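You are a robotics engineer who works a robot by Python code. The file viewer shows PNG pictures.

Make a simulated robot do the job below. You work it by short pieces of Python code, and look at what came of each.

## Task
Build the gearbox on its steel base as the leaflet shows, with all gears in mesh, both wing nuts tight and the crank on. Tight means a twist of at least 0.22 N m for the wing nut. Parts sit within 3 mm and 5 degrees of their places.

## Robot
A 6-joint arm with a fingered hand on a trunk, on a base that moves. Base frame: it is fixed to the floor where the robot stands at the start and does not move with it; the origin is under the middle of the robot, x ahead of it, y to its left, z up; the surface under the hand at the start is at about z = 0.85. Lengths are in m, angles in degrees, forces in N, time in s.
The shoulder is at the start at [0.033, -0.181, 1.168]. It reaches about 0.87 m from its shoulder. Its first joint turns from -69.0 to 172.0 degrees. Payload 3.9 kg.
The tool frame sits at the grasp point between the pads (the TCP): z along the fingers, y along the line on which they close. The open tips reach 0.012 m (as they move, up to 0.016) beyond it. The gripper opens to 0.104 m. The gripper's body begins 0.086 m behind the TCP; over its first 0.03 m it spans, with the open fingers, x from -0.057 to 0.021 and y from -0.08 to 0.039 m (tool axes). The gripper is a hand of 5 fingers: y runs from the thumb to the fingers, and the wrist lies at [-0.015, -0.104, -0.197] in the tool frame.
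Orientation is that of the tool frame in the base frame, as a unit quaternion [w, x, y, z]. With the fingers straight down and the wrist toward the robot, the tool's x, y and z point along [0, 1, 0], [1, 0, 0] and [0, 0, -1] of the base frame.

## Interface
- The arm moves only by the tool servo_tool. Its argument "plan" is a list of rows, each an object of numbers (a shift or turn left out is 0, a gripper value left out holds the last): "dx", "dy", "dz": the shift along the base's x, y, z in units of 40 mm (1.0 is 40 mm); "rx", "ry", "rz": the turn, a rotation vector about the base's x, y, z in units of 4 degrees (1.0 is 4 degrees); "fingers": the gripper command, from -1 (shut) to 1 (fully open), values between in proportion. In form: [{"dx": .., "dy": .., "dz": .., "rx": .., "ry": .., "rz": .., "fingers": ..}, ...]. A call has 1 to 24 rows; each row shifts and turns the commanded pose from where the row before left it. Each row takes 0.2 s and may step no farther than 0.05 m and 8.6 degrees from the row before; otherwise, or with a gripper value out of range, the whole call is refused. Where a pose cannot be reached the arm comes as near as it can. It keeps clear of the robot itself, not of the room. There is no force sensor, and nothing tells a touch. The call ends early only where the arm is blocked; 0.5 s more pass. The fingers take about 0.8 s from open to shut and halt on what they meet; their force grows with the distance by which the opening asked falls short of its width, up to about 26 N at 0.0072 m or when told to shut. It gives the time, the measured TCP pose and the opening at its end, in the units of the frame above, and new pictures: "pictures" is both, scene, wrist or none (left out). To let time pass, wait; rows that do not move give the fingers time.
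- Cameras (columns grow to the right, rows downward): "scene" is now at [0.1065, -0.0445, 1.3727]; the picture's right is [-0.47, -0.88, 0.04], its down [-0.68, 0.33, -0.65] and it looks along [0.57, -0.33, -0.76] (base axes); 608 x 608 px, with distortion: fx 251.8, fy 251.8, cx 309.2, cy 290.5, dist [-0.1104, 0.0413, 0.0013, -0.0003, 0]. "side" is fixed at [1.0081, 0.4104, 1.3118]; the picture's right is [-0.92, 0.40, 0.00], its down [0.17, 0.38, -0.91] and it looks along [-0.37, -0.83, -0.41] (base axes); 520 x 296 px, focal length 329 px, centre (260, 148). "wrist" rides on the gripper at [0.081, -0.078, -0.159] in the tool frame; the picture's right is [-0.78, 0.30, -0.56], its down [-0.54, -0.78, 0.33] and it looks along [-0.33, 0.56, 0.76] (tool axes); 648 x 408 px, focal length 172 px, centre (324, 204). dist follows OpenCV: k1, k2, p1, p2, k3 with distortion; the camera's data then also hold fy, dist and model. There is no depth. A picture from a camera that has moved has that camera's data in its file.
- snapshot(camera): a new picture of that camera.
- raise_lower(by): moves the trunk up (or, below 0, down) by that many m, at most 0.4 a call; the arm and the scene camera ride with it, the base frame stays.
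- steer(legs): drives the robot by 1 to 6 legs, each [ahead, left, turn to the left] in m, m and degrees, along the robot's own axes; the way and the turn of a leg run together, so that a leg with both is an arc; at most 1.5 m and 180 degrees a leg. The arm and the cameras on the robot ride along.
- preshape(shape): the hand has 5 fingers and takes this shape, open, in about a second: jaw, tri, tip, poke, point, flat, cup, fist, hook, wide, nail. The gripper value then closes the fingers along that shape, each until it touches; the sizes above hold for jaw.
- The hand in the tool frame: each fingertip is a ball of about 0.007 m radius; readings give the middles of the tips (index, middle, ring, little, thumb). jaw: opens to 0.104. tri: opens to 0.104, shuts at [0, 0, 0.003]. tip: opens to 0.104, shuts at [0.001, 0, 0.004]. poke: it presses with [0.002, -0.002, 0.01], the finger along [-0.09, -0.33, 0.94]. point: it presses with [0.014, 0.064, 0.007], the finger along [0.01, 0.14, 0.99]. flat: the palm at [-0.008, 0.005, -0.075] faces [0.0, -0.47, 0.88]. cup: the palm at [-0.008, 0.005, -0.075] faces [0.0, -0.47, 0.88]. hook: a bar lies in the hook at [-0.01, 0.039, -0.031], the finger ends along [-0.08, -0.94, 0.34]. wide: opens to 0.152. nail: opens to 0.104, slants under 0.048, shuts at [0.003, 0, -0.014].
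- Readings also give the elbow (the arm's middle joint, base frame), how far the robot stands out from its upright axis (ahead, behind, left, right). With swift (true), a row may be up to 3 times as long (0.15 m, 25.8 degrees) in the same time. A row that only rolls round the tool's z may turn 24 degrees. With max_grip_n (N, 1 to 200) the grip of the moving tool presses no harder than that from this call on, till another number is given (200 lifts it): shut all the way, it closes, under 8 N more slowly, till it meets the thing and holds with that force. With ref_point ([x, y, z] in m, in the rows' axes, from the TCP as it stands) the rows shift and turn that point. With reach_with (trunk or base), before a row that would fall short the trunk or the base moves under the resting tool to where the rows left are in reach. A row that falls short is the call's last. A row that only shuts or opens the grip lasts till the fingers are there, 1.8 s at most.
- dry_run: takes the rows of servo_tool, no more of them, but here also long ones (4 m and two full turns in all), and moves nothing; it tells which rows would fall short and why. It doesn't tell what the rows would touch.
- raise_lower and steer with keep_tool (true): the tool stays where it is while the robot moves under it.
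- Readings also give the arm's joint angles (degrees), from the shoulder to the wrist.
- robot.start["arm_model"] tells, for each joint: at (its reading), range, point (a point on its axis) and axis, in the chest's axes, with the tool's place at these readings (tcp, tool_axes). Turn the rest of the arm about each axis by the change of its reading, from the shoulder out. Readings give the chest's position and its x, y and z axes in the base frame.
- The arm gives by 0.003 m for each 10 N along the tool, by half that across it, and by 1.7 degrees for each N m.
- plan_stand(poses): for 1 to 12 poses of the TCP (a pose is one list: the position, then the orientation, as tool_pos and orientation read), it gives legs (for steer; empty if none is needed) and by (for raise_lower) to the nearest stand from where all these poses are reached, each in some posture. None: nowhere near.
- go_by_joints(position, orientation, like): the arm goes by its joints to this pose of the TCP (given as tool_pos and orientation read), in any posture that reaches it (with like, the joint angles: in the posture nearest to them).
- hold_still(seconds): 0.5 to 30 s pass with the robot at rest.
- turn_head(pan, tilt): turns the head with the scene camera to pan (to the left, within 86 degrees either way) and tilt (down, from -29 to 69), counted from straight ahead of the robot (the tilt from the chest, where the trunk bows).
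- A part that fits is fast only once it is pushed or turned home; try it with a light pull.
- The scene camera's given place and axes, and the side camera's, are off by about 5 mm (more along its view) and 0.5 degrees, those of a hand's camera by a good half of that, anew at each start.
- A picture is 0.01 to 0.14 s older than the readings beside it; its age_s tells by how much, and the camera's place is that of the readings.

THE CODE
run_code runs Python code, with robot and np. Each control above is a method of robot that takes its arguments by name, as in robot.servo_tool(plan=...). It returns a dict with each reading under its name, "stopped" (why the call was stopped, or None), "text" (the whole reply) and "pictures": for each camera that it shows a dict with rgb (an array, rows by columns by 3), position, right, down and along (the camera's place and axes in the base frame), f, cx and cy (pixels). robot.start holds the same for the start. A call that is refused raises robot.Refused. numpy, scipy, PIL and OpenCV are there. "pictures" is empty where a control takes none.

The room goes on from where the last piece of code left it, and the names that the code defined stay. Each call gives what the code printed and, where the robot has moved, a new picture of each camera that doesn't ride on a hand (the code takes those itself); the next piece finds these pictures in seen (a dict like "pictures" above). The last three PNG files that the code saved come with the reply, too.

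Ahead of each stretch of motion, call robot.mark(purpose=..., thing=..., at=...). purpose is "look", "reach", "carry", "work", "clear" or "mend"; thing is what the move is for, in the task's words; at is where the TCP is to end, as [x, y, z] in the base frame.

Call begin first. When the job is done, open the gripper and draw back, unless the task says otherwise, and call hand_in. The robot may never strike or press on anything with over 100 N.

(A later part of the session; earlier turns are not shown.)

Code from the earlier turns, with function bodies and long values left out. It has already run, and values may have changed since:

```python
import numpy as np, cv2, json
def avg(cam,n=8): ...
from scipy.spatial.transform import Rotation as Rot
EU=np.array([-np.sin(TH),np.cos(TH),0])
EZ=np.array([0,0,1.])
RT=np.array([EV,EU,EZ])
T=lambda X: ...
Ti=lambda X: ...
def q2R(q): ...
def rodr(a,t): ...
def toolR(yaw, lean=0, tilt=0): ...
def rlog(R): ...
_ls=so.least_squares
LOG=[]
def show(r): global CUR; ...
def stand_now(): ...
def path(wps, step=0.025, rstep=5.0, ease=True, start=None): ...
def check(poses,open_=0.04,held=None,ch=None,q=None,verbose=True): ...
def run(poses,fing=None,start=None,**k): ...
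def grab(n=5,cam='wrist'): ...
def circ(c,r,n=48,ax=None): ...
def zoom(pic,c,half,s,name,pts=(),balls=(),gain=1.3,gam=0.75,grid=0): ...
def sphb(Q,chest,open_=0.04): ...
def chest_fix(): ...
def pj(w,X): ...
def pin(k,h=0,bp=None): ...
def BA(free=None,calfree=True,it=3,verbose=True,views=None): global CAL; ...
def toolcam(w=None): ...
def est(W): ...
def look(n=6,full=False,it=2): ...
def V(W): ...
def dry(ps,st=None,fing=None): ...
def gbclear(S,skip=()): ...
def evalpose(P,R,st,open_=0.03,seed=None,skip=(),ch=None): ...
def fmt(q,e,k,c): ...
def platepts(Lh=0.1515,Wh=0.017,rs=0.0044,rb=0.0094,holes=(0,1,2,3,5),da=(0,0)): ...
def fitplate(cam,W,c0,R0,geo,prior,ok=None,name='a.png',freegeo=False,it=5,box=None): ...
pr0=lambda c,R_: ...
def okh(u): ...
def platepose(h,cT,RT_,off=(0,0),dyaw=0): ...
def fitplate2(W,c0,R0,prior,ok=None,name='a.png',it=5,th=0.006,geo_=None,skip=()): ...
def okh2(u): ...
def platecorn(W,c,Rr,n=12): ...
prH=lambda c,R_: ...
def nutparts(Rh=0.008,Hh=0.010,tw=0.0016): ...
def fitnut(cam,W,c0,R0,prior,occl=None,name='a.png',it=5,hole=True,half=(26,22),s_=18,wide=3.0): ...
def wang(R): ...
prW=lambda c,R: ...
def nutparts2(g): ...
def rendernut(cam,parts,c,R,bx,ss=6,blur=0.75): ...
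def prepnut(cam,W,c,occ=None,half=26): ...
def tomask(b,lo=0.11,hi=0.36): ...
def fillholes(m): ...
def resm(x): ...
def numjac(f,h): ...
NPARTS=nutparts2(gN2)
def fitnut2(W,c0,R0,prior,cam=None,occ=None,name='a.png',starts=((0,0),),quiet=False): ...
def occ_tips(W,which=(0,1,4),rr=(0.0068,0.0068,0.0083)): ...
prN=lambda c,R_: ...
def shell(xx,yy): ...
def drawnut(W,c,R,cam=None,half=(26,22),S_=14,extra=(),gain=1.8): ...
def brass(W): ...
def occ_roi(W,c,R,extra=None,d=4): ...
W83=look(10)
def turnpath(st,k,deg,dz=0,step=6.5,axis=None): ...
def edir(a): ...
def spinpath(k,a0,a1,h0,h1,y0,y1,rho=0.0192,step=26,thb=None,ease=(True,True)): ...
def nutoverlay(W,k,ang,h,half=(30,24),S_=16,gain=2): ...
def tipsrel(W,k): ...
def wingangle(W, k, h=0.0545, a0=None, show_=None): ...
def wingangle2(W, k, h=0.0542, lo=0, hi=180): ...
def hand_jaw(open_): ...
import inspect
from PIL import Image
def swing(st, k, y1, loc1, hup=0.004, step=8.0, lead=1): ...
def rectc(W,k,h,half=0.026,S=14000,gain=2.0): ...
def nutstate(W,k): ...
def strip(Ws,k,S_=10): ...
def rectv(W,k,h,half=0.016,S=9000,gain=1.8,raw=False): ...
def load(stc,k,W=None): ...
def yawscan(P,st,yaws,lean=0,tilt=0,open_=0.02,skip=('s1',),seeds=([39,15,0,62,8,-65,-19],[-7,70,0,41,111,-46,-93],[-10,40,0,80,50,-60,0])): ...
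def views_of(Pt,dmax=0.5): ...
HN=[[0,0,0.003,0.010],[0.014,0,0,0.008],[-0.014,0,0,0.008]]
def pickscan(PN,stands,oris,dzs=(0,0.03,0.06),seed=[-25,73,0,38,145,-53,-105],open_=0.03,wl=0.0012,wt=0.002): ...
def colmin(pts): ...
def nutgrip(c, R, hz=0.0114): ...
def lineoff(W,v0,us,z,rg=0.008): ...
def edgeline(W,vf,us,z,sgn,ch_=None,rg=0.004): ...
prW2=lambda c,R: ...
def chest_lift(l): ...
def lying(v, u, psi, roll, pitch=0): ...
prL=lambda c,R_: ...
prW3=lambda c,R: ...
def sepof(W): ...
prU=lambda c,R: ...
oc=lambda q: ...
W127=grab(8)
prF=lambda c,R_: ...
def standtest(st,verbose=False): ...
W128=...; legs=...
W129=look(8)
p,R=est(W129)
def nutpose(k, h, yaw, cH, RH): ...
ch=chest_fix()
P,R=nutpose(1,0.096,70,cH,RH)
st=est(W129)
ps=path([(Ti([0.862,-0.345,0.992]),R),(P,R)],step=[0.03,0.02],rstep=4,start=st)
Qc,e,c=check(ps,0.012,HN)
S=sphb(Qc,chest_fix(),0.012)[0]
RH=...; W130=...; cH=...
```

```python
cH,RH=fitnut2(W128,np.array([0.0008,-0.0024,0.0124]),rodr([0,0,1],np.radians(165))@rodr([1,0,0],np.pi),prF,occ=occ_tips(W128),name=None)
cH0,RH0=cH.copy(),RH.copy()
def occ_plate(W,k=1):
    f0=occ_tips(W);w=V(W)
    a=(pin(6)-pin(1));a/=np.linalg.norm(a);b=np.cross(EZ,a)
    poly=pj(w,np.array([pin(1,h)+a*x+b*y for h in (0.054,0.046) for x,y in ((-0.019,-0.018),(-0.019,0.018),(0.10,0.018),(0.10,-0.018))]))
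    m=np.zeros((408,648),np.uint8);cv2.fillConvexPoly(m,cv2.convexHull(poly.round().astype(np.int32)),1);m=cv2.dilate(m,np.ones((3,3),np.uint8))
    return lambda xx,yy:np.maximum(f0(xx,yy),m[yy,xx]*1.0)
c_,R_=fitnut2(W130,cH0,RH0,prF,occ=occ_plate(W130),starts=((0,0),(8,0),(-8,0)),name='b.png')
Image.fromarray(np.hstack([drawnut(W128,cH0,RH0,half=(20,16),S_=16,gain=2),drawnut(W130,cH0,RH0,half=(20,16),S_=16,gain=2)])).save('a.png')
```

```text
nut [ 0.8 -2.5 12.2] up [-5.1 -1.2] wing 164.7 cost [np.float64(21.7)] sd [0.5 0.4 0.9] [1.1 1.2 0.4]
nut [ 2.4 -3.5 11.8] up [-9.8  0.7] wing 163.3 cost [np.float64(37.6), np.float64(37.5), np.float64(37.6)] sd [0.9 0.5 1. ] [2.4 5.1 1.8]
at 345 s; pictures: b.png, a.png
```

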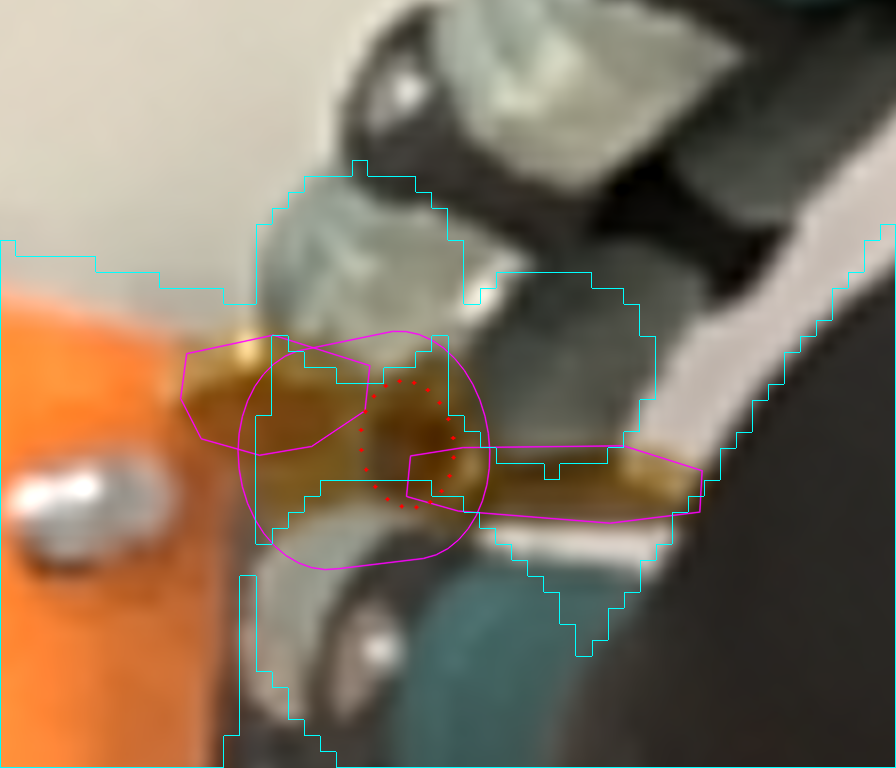

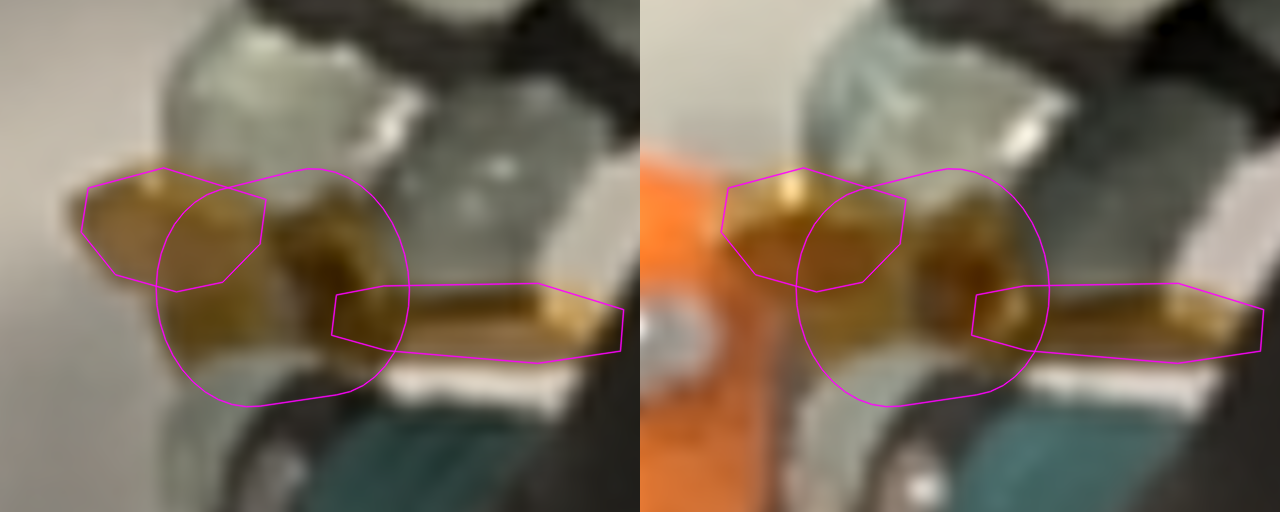

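```python
def nutR(upx,upy,wing):
    z=np.array([np.sin(np.radians(upx)),np.sin(np.radians(upy)),0]);z[2]=-np.sqrt(1-z@z)
    x=np.array([np.cos(np.radians(wing)),np.sin(np.radians(wing)),0]);x-=z*(x@z);x/=np.linalg.norm(x);return np.array([x,np.cross(z,x),z]).T
cH=np.array([0.0009,-0.0026,0.0122]);RH=nutR(-4.3,-2,164.5)
def studview(W,k=1,half=(26,20),S_=12):
    p,R=est(W);c=p+R@cH;print('nut foot rel stud',((T(c)-T(pin(k)))*1000).round(1),'up',(RT@R@RH[:,2]).round(3))
    return drawnut(W,c,R@RH,cam=V(W),half=half,S_=S_,extra=[circ(pin(k,0.0679),0.0033,14),circ(pin(k,0.054),0.004,14)],gain=2)
z0=studview(W130,half=(34,20))
st=est(W130);P,R=nutpose(1,0.0708,70,cH,RH)
ps=path([(P,R)],step=0.009,rstep=2,start=st)
run(ps,start=st,max_grip_n=9)
W131=look(8);z1=studview(W131,half=(34,20))
Image.fromarray(np.vstack([z0,z1])).save('a.png')
```

```text
nut foot rel stud [-0.2  0.2 96.3] up [-0.019 -0.006  1.   ]
t 346.7 stop None T [ 0.8776 -0.2863  0.9458] yaw 69.9 z [ 0.0539 -0.0522 -0.9972] w 0.0046 q [42.7, 44.5, 0.0, 41.1, 62.3, -75.9, -70.8]
  stand [ 0.137  -0.1061] 35.7 chest [0.0786, -0.1515, 1.3457] trunk [-0.449, 0.008] tips [[0.0084, 0.0068, 0.0043], [-0.0088, 0.0081, 0.004], [-0.0248, -0.004, -0.0663], [-0.0375, -0.0057, -0.0709], [-0.0013, -0.0149, 0.0026]]
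  err mm [ 0.3  0.  -0.2] deg [ 0.36  0.27 -0.01]
nut foot rel stud [-0.3  0.6 70.6] up [ 0.005 -0.005  1.   ]
at 347 s; pictures: scene, side, a.png
```

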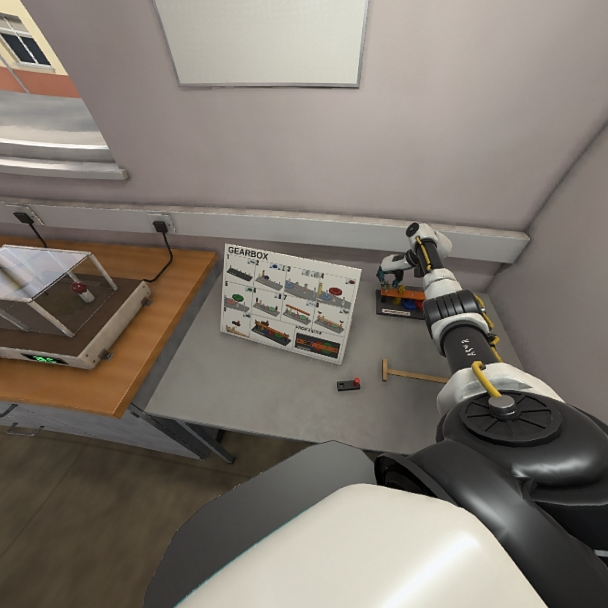

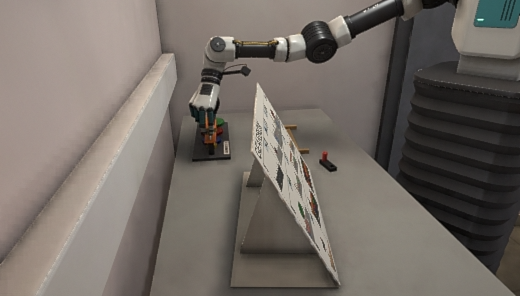

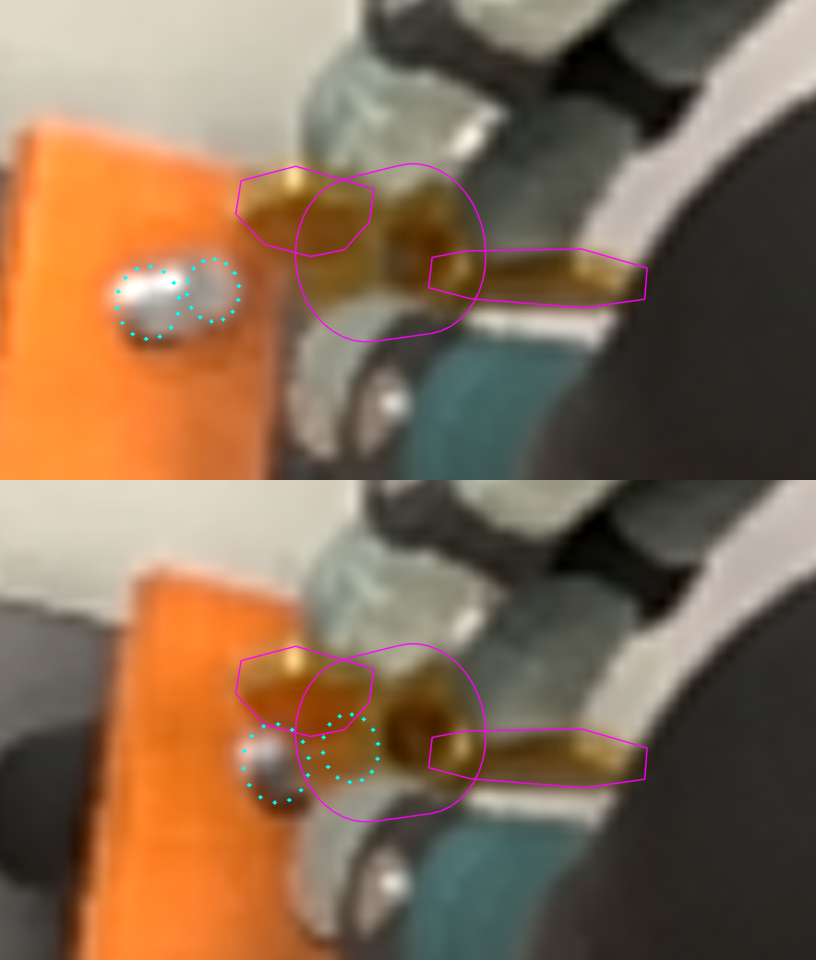

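```python
st=est(W131);P,R=nutpose(1,0.0628,70,cH,RH);P=P-EU*0.0002
ps=[(P+EZ*z,R) for z in (0.0068,0.0045,0.002,0.0)]
run(ps,start=st,max_grip_n=9);stc=ps[-1]
W132=look(8);z1=studview(W132,half=(24,20));load(stc,1,W132)
Image.fromarray(np.hstack([z1,zoom(W132,(317,238),(24,20),12,None,gain=2.4,gam=0.9)])).save('a.png')
```

```text
t 347.9 stop None T [ 0.8796 -0.288   0.9409] yaw 69.9 z [ 0.0656 -0.0587 -0.9961] w 0.005 q [43.2, 44.2, 0.0, 39.5, 61.8, -74.8, -72.2]
  stand [ 0.137  -0.1061] 35.7 chest [0.0758, -0.1522, 1.3455] trunk [-0.449, 0.008] tips [[0.0077, 0.0063, 0.0029], [-0.0088, 0.0071, 0.0022], [-0.0248, -0.004, -0.0663], [-0.0375, -0.0057, -0.0709], [-0.0012, -0.0149, 0.0033]]
  err mm [ 2.3 -1.5  2.9] deg [-0.01 -0.41  0.  ]
nut foot rel stud [ 0.9 -1.6 66.7] up [-0.007 -0.     1.   ]
F [  6. -10.  13.] tau tcp -0.01 tau stud -0.04
at 348 s; pictures: scene, side, a.png
```

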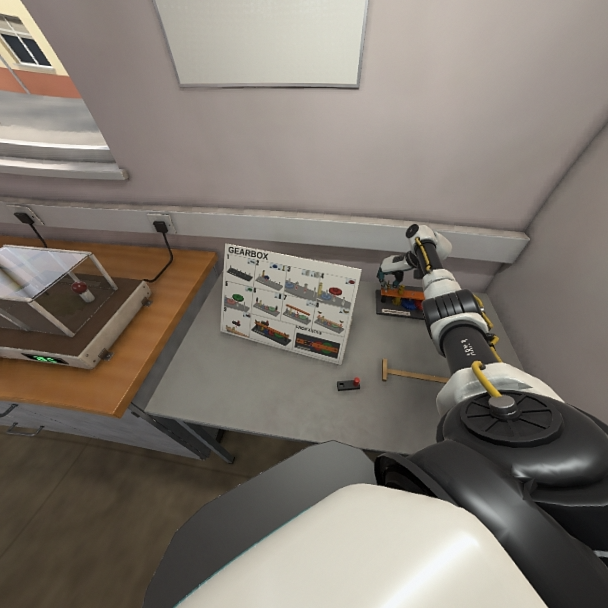

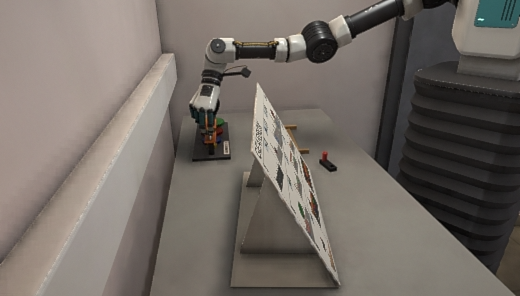

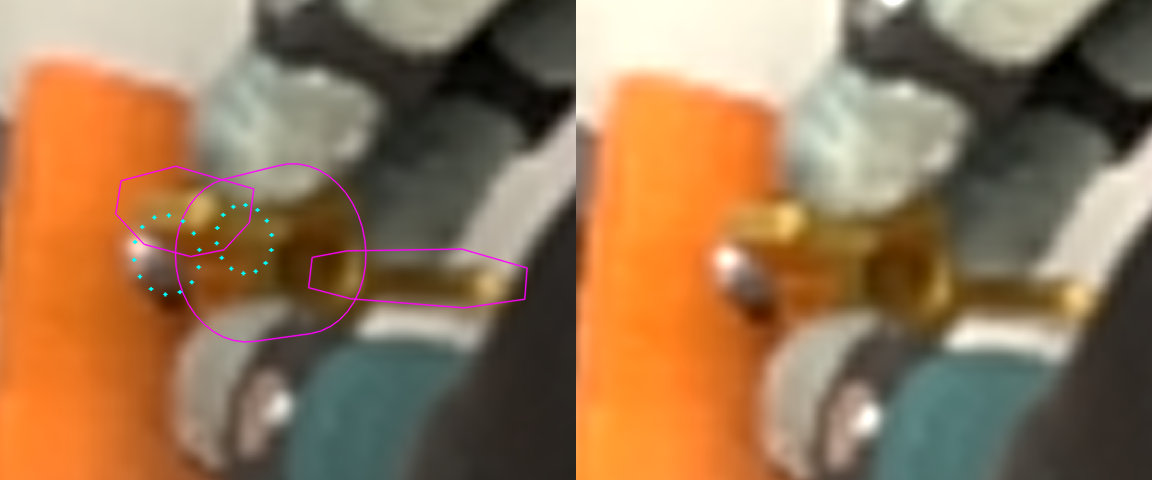

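```python
W=grab(14);W['dp']=W132['dp'];W132b=W
Image.fromarray(np.hstack([zoom(W_,(316,239),(20,14),20,None,gain=2.2,gam=0.9) for W_ in (W131,W132b)])).save('a.png')
S_=avg('side',12);Image.fromarray(zoom(S_,pj(S_,pin(1,0.07))[0],(20,20),20,None,gain=2,gam=0.9)).save('b.png')
S2=avg('scene',12);Image.fromarray(zoom(S2,pj(S2,pin(1,0.07))[0],(20,20),20,None,gain=1.6,gam=0.9)).save('c.png')
```

```text
at 348 s; pictures: a.png, b.png, c.png
```

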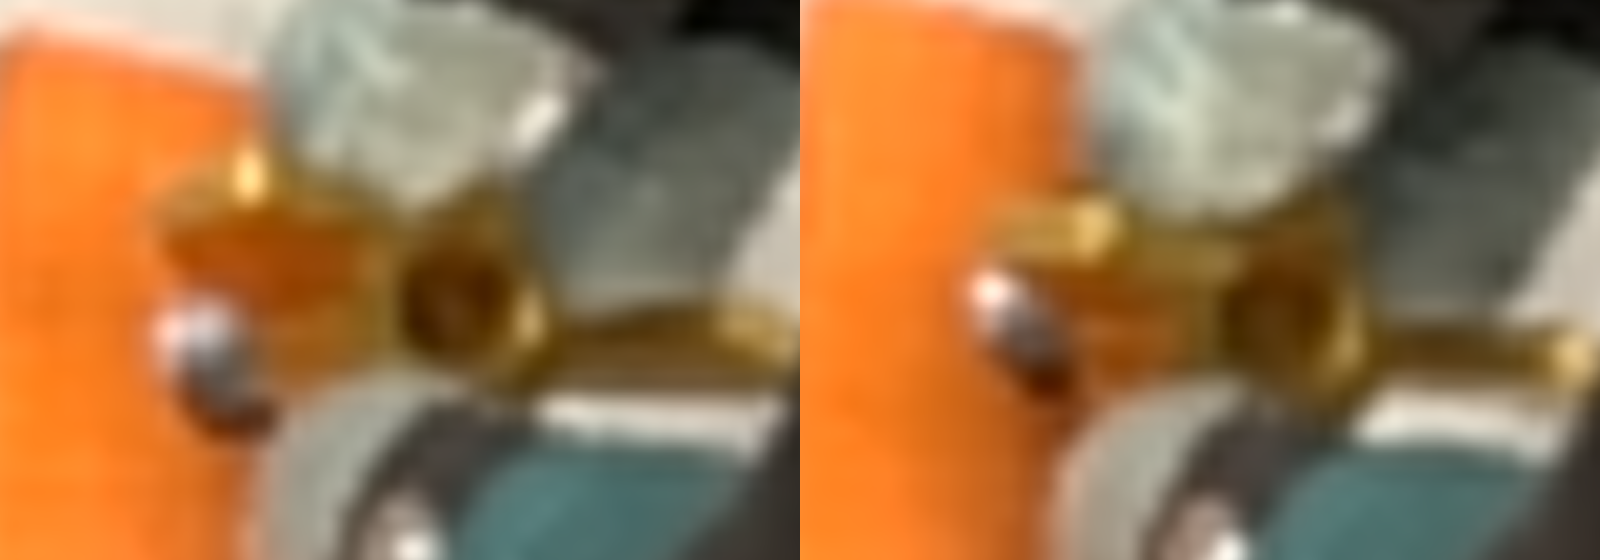

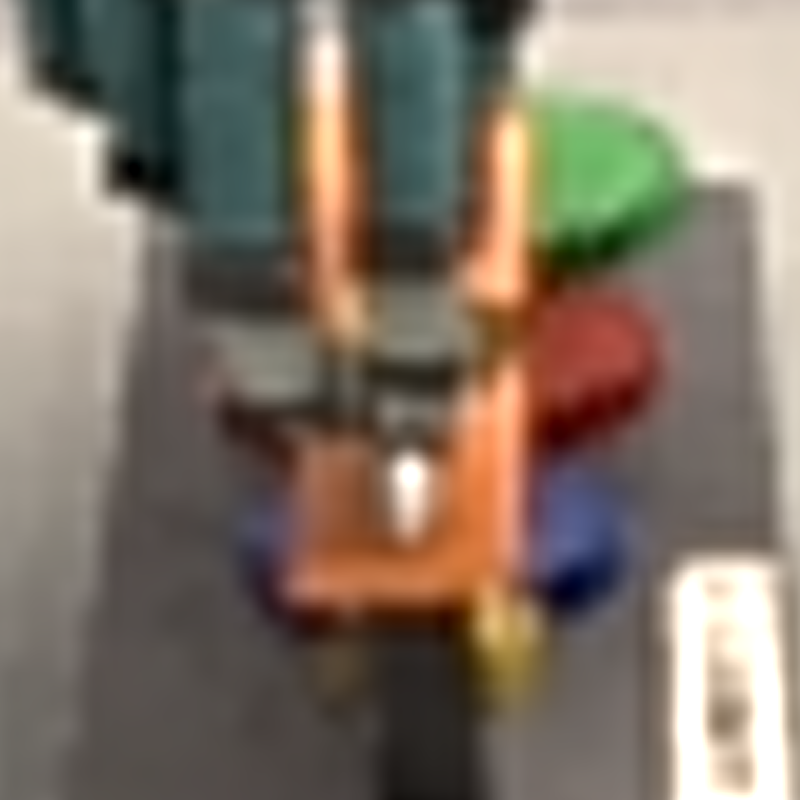

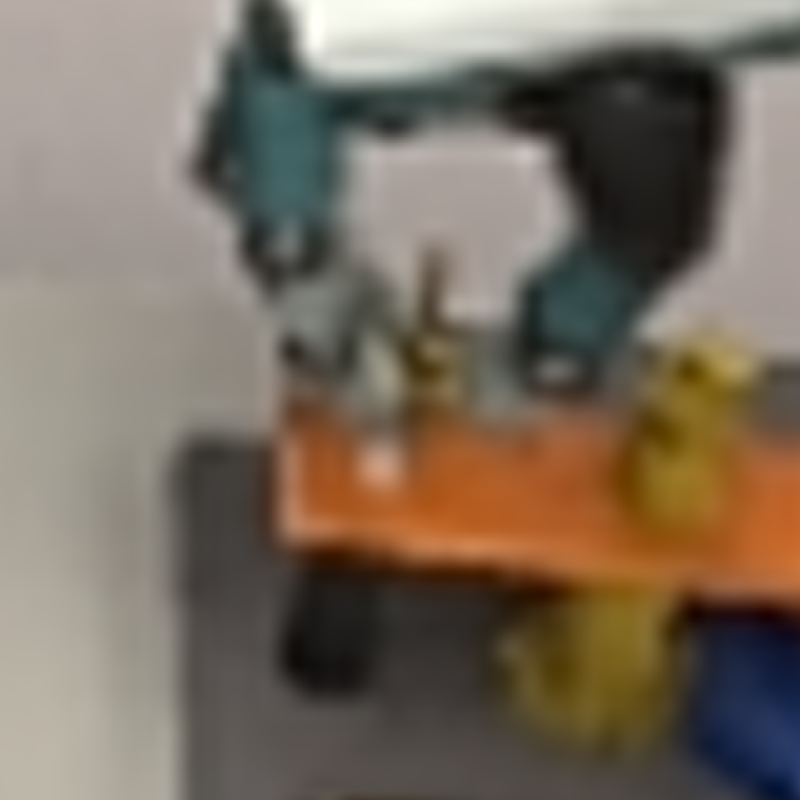

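```python
tc=toolcam(W131)
def feats(c,R):
    f=lambda P:(pj(tc,c+P@R.T)+0.5-[296,225])*20
    hc=f(np.array([[0,0,0.0092]]))[0];Ws=[f(P) for P in NPARTS[1:]];Ws.sort(key=lambda u:u[:,0].mean());n,fa=Ws
    def span(u,x):
        H=cv2.convexHull(u.astype(np.float32))[:,0].astype(float);ys=[a[1]+(b[1]-a[1])*(x-a[0])/(b[0]-a[0]) for a,b in zip(H,np.roll(H,-1,0)) if (a[0]-x)*(b[0]-x)<0];return (min(ys),max(ys)) if ys else (0,0)
    return np.r_[hc,n[:,1].min(),n[:,1].max(),n[:,0].min(),span(fa,680)]
f0=feats(cH,RH);print(f0.round())
dobs=np.array([475-457,318-302,200-165,320-315,185-155,325-310,385-392.])
def PRn(x):
    R=Rot.from_rotvec(np.radians(x[3:])).as_matrix()@RH;g=cH+RH[:,2]*0.0085;return g+x[:3]*1e-3-R[:,2]*0.0085,R
def res(x):return np.r_[(feats(*PRn(x))-f0-dobs)/[6,6,7,12,10,7,7],x[0]/0.7,(x[1]+0.4)/0.7,(x[2]+0.8)/0.8,x[3:]/[20,20,5]]
s=_ls(res,np.zeros(6),diff_step=None,jac=lambda y:np.array([(res(y+0.05*e)-res(y-0.05*e))/0.1 for e in np.eye(6)]).T)
c_,R_=PRn(s.x);print(s.x.round(1),s.fun.round(1),np.sqrt(np.diag(np.linalg.inv(s.jac.T@s.jac))).round(1))
print('foot',c_*1000,'up',np.degrees(np.arcsin(R_[:2,2])),'wing',np.degrees(np.arctan2(R_[1,0],R_[0,0])))
p,R=est(W132);print('foot rel stud',((T(p+R@c_)-T(pin(1)))*1000).round(1),'up',(RT@R@R_[:,2]).round(3))
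Image.fromarray(drawnut(W132b,p+R@c_,R@R_,cam=V(W132),half=(22,16),S_=22,extra=[circ(pin(1,0.0679),0.0033,14),circ(pin(1,0.054),0.004,14)],gain=2.2)).save('a.png')
print('corr',((T(p)-T(W132['tp']))*1000).round(1))
```

```text
[459. 293. 157. 308. 153. 296. 389.]
[-0.6 -0.5 -1.1 -2.5  4.9 -2.2] [-0.3 -0.8  0.3 -0.  -0.1 -0.3  0.7 -0.9 -0.2 -0.4 -0.1  0.2 -0.4] [0.4 0.4 0.7 2.4 2.7 1.1]
foot [ 1.0332 -2.8093 10.998 ] up [-9.2821 -4.2477] wing 161.77439876784922
foot rel stud [ 0.7 -1.7 67.9] up [ 0.061 -0.067  0.996]
corr [-1.4  0.1  1. ]
at 348 s; pictures: a.png
```

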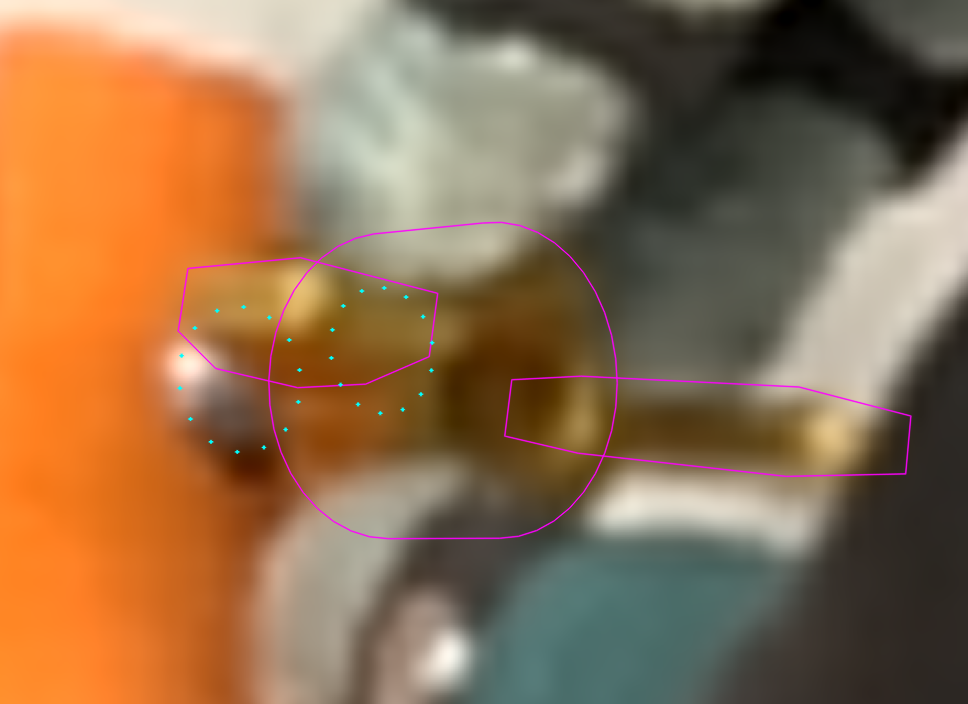

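```python
cH,RH=c_.copy(),nutR(-9,-5,162)
cH=cH+np.array([0,0,0.0005])   # the fingers spring back a little when unloaded
robot.mark(purpose='mend',thing='left wing nut',at=list(map(float,nutpose(1,0.062,69,cH,RH)[0])))
P,R=nutpose(1,0.0695,69.5,cH,RH);P=P+EU*0.0003
R0=stc[1];ps=[(stc[0]+EZ*0.0035,R0)]+path([(P,R)],step=0.004,rstep=2.5,start=(stc[0]+EZ*0.0035,R0))
check(ps,0.012)
run(ps,start=stc,max_grip_n=9);stc=ps[-1]
W133=look(12);z1=studview(W133,half=(22,16),S_=18)
Image.fromarray(np.hstack([z1,zoom(W133,(316,239),(20,16),18,None,gain=2.2,gam=0.9)])).save('a.png')
def lm(W,name='b.png'):Image.fromarray(np.hstack([zoom(W_,(316,239),(20,14),20,None,gain=2.2,gam=0.9) for W_ in W])).save(name)
lm([W131,W133])
```

```text
rows 5 ikerr 0.0000 jm 38 maxdq 5 alpha 44..45 elb min 40 |j6| min 73 {'duct': 0.073} end [ 34.  45.   0.  54.  60. -73. -64.]
t 349.3 stop None T [ 0.8763 -0.2871  0.9444] yaw 69.2 z [ 0.1197 -0.1329 -0.9839] w 0.0043 q [33.7, 45.0, 0.0, 54.5, 59.9, -72.6, -63.8]
  stand [ 0.137  -0.1061] 35.7 chest [0.0772, -0.152, 1.3465] trunk [-0.449, 0.008] tips [[0.009, 0.0053, 0.0034], [-0.0087, 0.0085, 0.0044], [-0.0248, -0.004, -0.0663], [-0.0375, -0.0057, -0.0709], [-0.0011, -0.0149, 0.003]]
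  err mm [-0.6 -2.2  0.7] deg [ 0.19 -0.2   0.16]
nut foot rel stud [-0.9 -0.9 70. ] up [-0.004 -0.003  1.   ]
at 349 s; pictures: scene, side, a.png, b.png
```

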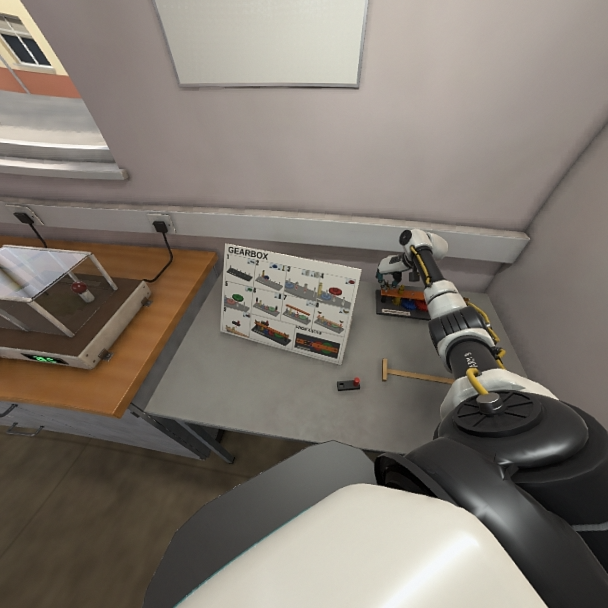

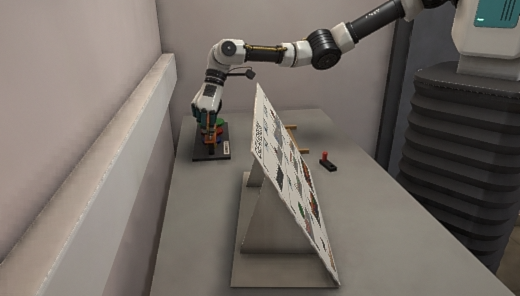

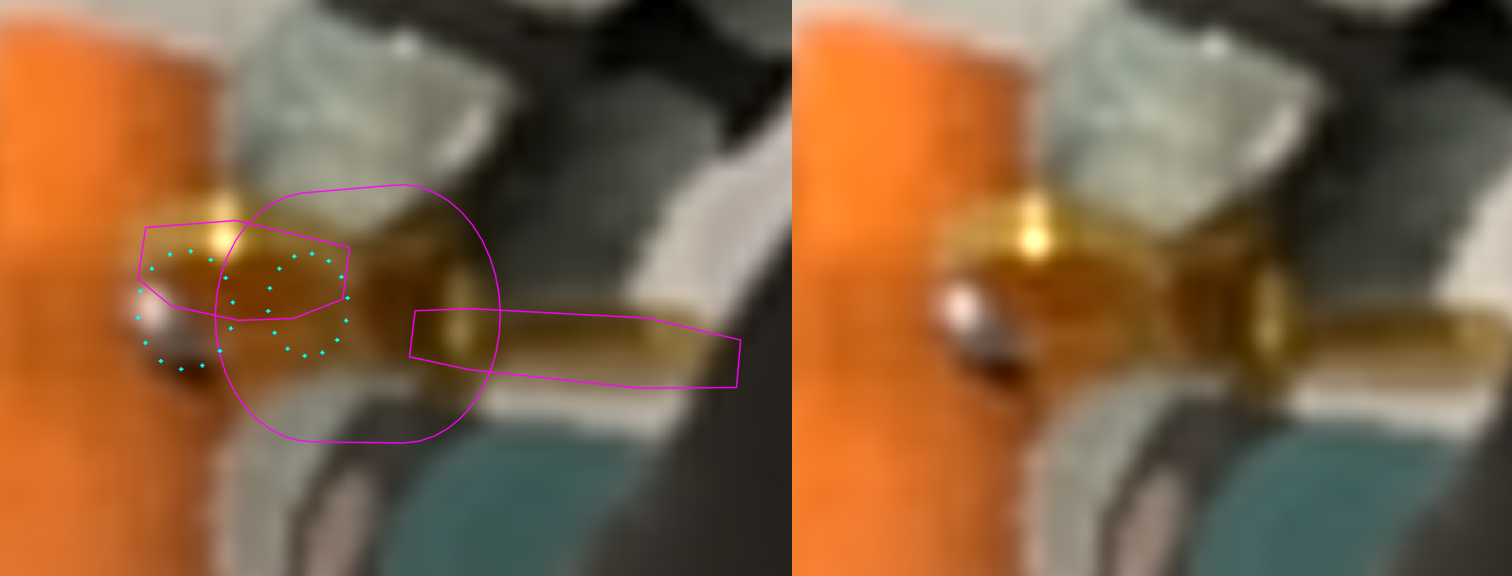

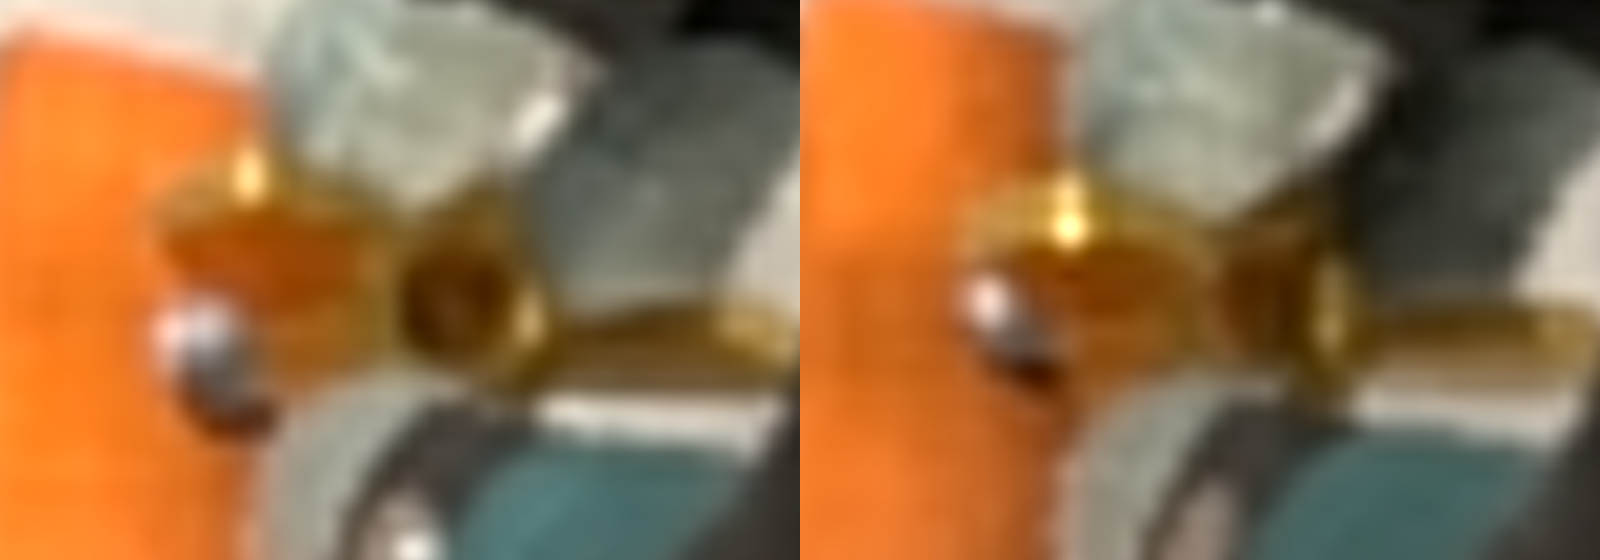

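```python
cR,RR=np.array([0.0009,-0.0026,0.0122]),nutR(-4.3,-2,164.5);f0=feats(cR,RR)
def lmfit(obs,dz=0):
    d=np.array(obs,float)-[457,302,165,315,155,310,392]
    def PRn(x):
        R=Rot.from_rotvec(np.radians(x[3:])).as_matrix()@RR;g=cR+RR[:,2]*0.0085;return g+x[:3]*1e-3-R[:,2]*0.0085,R
    res=lambda x:np.r_[(feats(*PRn(x))-f0-d)/[6,6,7,12,10,7,7],x[0]/0.7,x[1]/0.7,(x[2]-dz)/0.5,x[3:]/[20,20,5]]
    s=_ls(res,np.zeros(6),jac=lambda y:np.array([(res(y+0.05*e)-res(y-0.05*e))/0.1 for e in np.eye(6)]).T)
    c_,R_=PRn(s.x);print('foot',(c_*1000).round(1),'up',np.degrees(np.arcsin(R_[:2,2])).round(1),'wing %.0f'%np.degrees(np.arctan2(R_[1,0],R_[0,0])),s.fun.round(1));return c_,R_
cH,RH=lmfit([462,300,177,318,163,305,395],-0.2)
z=studview(W133,half=(22,16),S_=18);Image.fromarray(z).save('a.png')
for n in ('W130','W131','W132','W133'):
    W=globals()[n];p,R=est(W);print(n,'corr',((T(p)-T(W['tp']))*1000).round(1),np.degrees(RT@rlog(R@W['tR'].T)).round(2))
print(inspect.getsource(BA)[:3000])
```

```text
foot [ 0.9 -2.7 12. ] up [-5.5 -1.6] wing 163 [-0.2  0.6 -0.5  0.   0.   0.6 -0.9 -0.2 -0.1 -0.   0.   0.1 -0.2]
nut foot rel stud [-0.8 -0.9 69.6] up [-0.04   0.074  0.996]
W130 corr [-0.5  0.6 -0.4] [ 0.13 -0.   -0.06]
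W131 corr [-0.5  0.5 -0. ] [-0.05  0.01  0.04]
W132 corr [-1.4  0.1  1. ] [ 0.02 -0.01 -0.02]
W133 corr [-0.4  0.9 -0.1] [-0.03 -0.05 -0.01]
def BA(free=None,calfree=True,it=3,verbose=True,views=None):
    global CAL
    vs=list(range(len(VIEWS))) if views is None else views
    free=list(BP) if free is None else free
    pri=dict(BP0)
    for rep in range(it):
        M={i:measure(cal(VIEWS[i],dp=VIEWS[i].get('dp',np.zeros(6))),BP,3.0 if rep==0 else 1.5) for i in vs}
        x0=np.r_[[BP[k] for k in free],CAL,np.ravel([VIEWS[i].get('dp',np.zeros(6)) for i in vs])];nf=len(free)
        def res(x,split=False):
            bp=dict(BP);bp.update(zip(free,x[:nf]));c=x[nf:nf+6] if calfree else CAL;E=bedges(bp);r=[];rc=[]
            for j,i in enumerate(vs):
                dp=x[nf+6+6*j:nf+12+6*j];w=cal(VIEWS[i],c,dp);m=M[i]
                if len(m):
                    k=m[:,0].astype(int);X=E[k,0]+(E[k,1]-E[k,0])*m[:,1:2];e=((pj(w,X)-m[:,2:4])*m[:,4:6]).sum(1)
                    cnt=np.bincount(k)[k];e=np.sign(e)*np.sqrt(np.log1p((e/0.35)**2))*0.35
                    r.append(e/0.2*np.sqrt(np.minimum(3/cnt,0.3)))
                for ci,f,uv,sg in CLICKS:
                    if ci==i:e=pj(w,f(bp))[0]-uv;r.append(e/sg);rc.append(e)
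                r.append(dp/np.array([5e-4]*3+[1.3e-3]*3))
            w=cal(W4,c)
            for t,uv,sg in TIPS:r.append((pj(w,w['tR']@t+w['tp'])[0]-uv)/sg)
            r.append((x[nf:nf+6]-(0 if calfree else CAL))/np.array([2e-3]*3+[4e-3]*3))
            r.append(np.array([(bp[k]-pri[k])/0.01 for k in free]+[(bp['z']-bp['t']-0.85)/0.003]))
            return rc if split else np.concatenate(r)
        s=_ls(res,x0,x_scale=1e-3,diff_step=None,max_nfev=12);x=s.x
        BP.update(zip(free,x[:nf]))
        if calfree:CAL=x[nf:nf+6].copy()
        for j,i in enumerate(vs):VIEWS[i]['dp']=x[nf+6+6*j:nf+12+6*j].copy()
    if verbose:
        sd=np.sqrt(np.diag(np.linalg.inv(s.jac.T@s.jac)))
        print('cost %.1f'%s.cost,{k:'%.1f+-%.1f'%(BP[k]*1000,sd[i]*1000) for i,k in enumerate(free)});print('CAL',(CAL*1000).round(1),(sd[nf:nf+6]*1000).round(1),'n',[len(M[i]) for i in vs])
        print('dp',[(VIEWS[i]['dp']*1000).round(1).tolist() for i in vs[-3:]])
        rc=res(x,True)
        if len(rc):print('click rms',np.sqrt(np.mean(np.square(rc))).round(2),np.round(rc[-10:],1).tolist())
at 349 s; pictures: a.png
```

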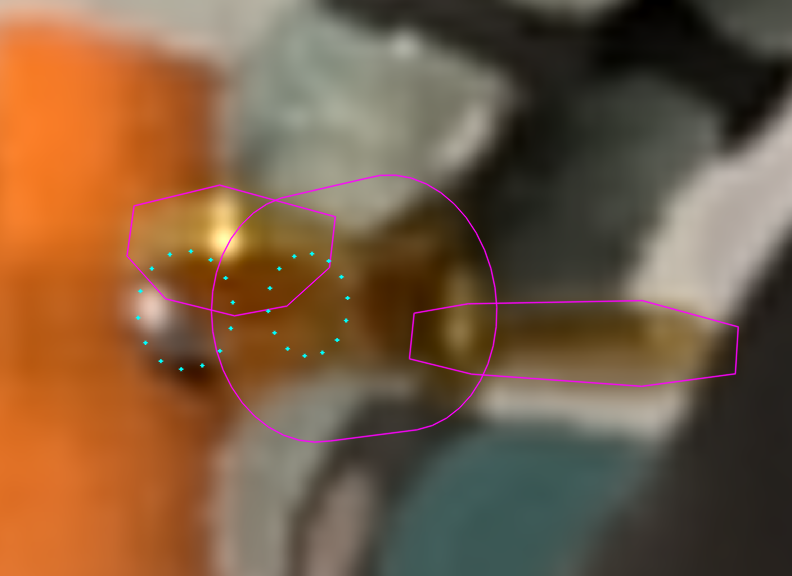

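```python
st=est(W133);P,R=nutpose(1,0.0690,69.5,cH,nutR(-6.5,-2.6,163))
ps=path([(P,R)],step=0.003,rstep=1.5,start=st)
run(ps,start=st,max_grip_n=9)
W134=look(12);z1=studview(W134,half=(22,16),S_=18)
Image.fromarray(z1).save('a.png');lm([W131,W134])
p,R=est(W134);print('corr',((T(p)-T(W134['tp']))*1000).round(1))
```

```text
t 350.5 stop None T [ 0.8787 -0.2857  0.9443] yaw 69.4 z [ 0.09   -0.0879 -0.9921] w 0.005 q [37.8, 44.8, 0.0, 48.1, 61.9, -73.8, -67.3]
  stand [ 0.137  -0.1061] 35.7 chest [0.0774, -0.1519, 1.3465] trunk [-0.449, 0.008] tips [[0.009, 0.0053, 0.0034], [-0.0087, 0.0085, 0.0044], [-0.0248, -0.004, -0.0663], [-0.0375, -0.0057, -0.0709], [-0.0011, -0.0149, 0.003]]
  err mm [1.7 0.3 0.4] deg [-0.34  0.02  0.08]
nut foot rel stud [ 0.6 -0.6 68.9] up [-0.01   0.027  1.   ]
corr [-1.1 -0.8 -0.6]
at 351 s; pictures: scene, side, a.png, b.png
```

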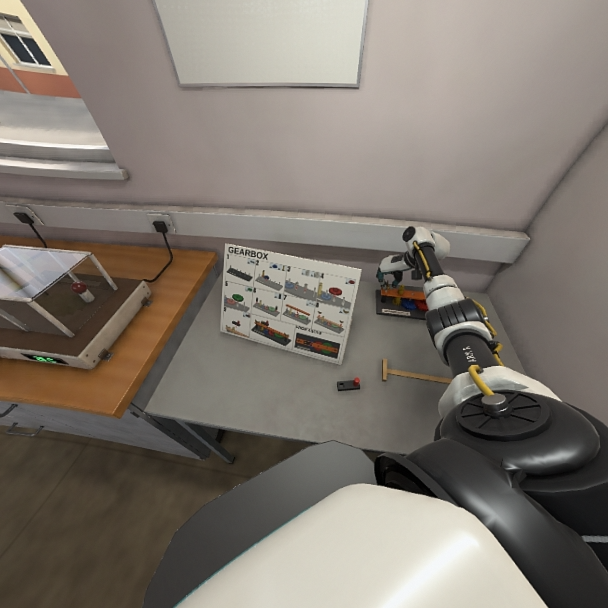

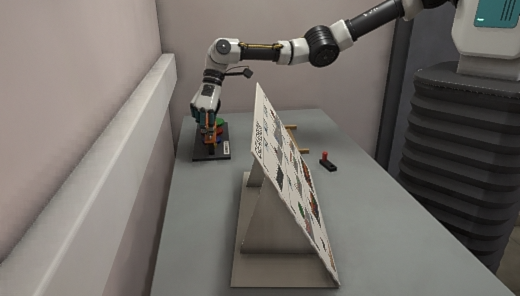

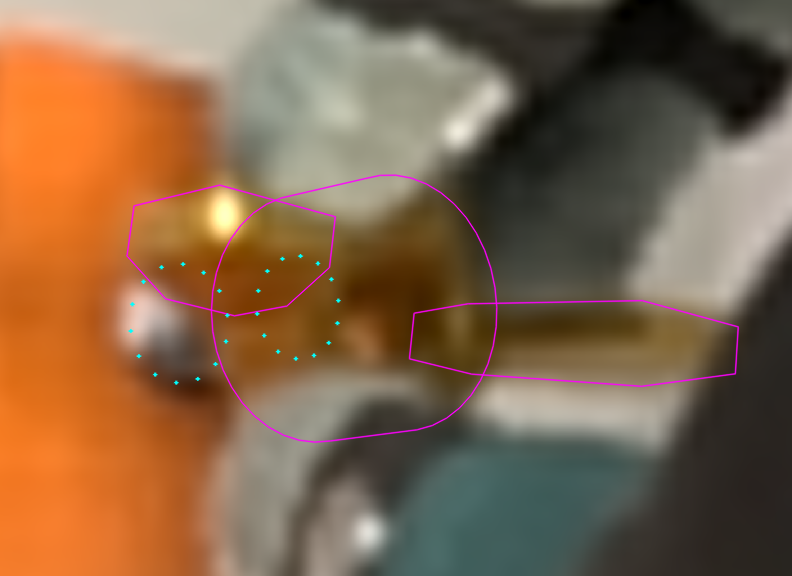

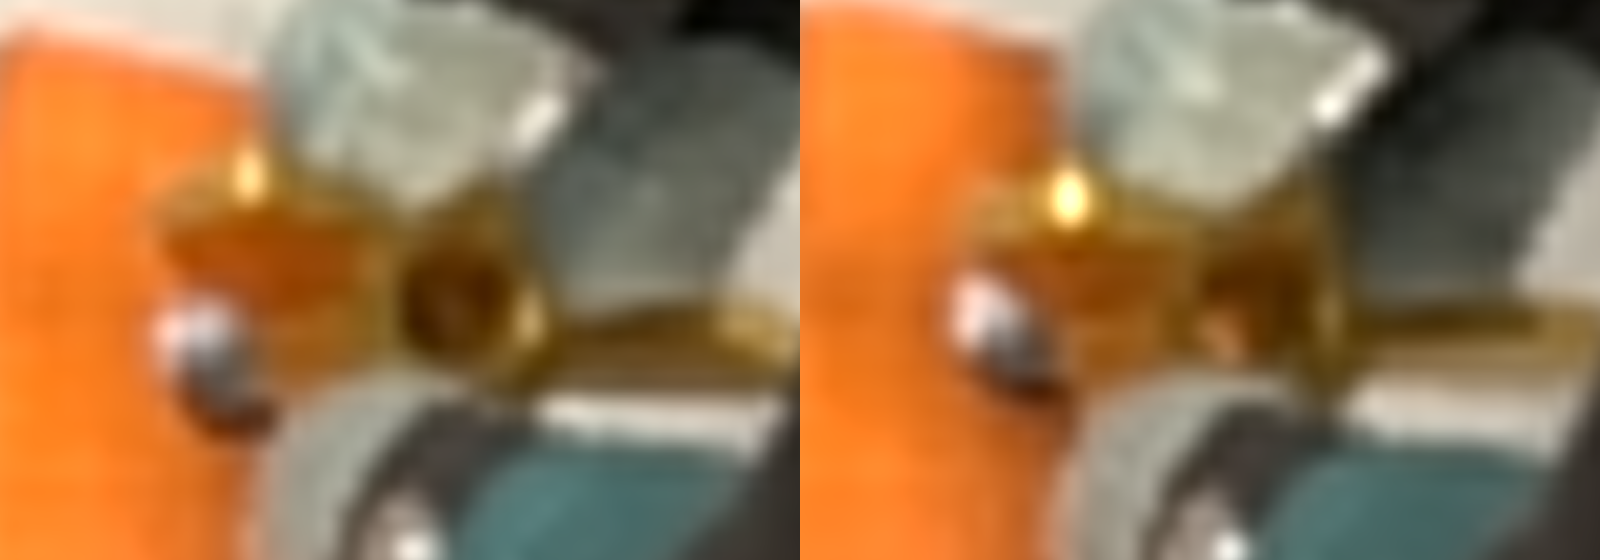

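```python
p,R=est(W134);d=Ti([-0.0008,0.0009,0])
ps=[(p+d,R),(p+d-EZ*0.0012,R),(p+d-EZ*0.0028,R),(p+d-EZ*0.0045,R)]
robot.mark(purpose='carry',thing='left wing nut',at=list(map(float,p+d-EZ*0.009)))
run(ps,start=(p,R),max_grip_n=9);stc=ps[-1]
W135=look(12);z1=studview(W135,half=(22,16),S_=18);load(stc,1,W135)
Image.fromarray(z1).save('a.png');lm([W134,W135])
```

```text
t 351.6 stop None T [ 0.8773 -0.286   0.9396] yaw 69.3 z [ 0.0899 -0.088  -0.9921] w 0.0036 q [37.9, 44.6, 0.0, 47.4, 61.8, -73.4, -67.7]
  stand [ 0.137  -0.1061] 35.7 chest [0.0774, -0.1519, 1.3465] trunk [-0.449, 0.008] tips [[0.009, 0.0053, 0.0034], [-0.0087, 0.0085, 0.0044], [-0.0248, -0.004, -0.0663], [-0.0375, -0.0057, -0.0709], [0.0, -0.0149, 0.0033]]
  err mm [ 0.5 -0.5  0.4] deg [-0.07  0.03 -0.18]
nut foot rel stud [ 0.6  0.6 65.2] up [-0.009  0.027  1.   ]
F [5. 2. 3.] tau tcp -0.05 tau stud -0.07
at 352 s; pictures: scene, side, a.png, b.png
```

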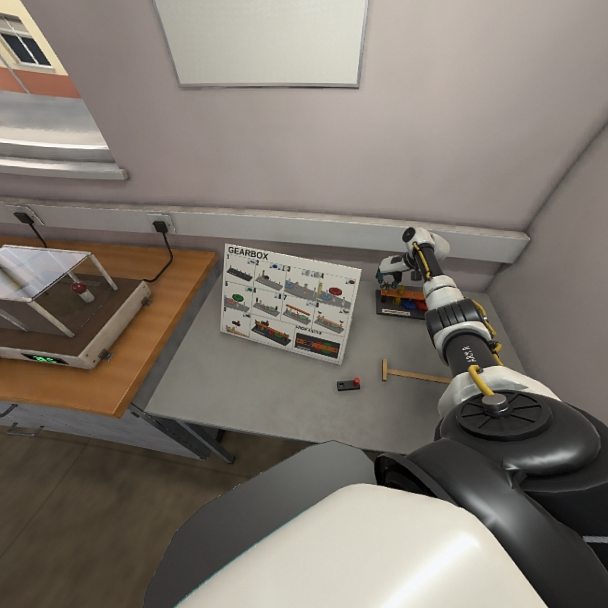

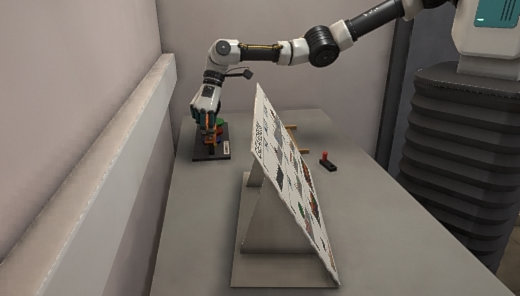

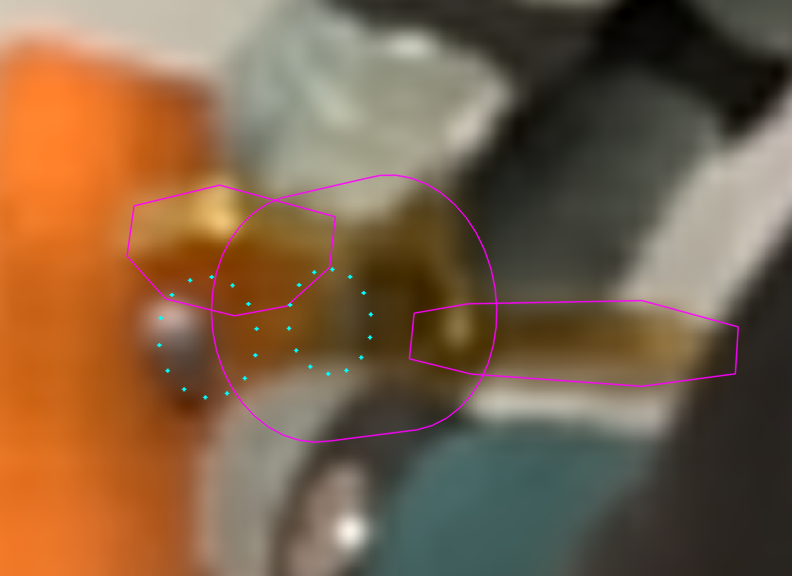

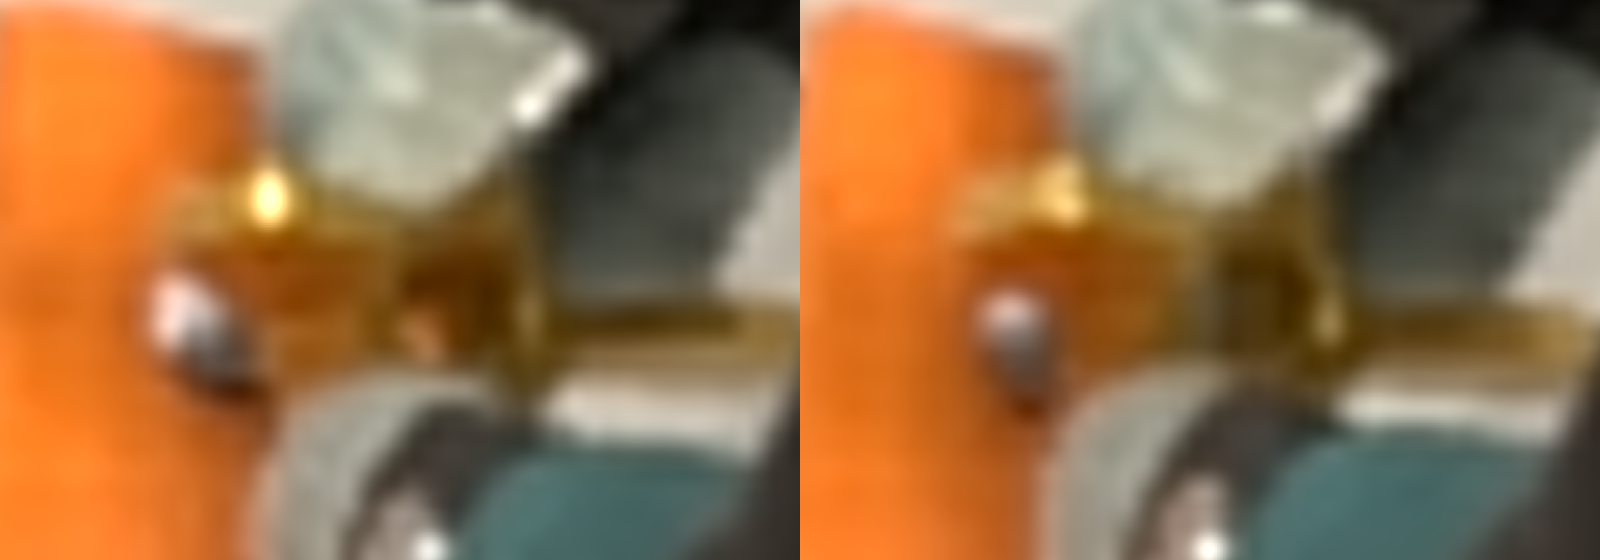

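```python
p,R=stc
P,R2=nutpose(1,0.0580,69.5,cH,nutR(-5.8,-2,163))
P=P+Ti([-0.0002,0.0001,0])
ps=path([(P,R2)],step=0.0022,rstep=1,start=stc)
run(ps,start=stc,max_grip_n=9);stc=ps[-1]
W136=look(10);z1=studview(W136,half=(22,16),S_=18);load(stc,1,W136)
Image.fromarray(z1).save('a.png');lm([W83,W136])
```

```text
t 352.9 stop None T [ 0.8776 -0.2851  0.9344] yaw 69.0 z [ 0.0827 -0.068  -0.9943] w 0.0039 q [39.2, 44.2, 0.0, 44.2, 62.5, -72.6, -69.5]
  stand [ 0.1369 -0.1061] 35.7 chest [0.0768, -0.1527, 1.3457] trunk [-0.449, 0.008] tips [[0.009, 0.0053, 0.0034], [-0.009, 0.0068, 0.0042], [-0.0248, -0.004, -0.0663], [-0.0375, -0.0057, -0.0709], [0.0, -0.0149, 0.0033]]
  err mm [0.7 0.9 1.5] deg [ 0.03 -0.04 -0.38]
nut foot rel stud [ 0.   0.7 59.2] up [-0.003  0.007  1.   ]
F [2. 4. 4.] tau tcp -0.20 tau stud -0.20
at 353 s; pictures: scene, side, a.png, b.png
```

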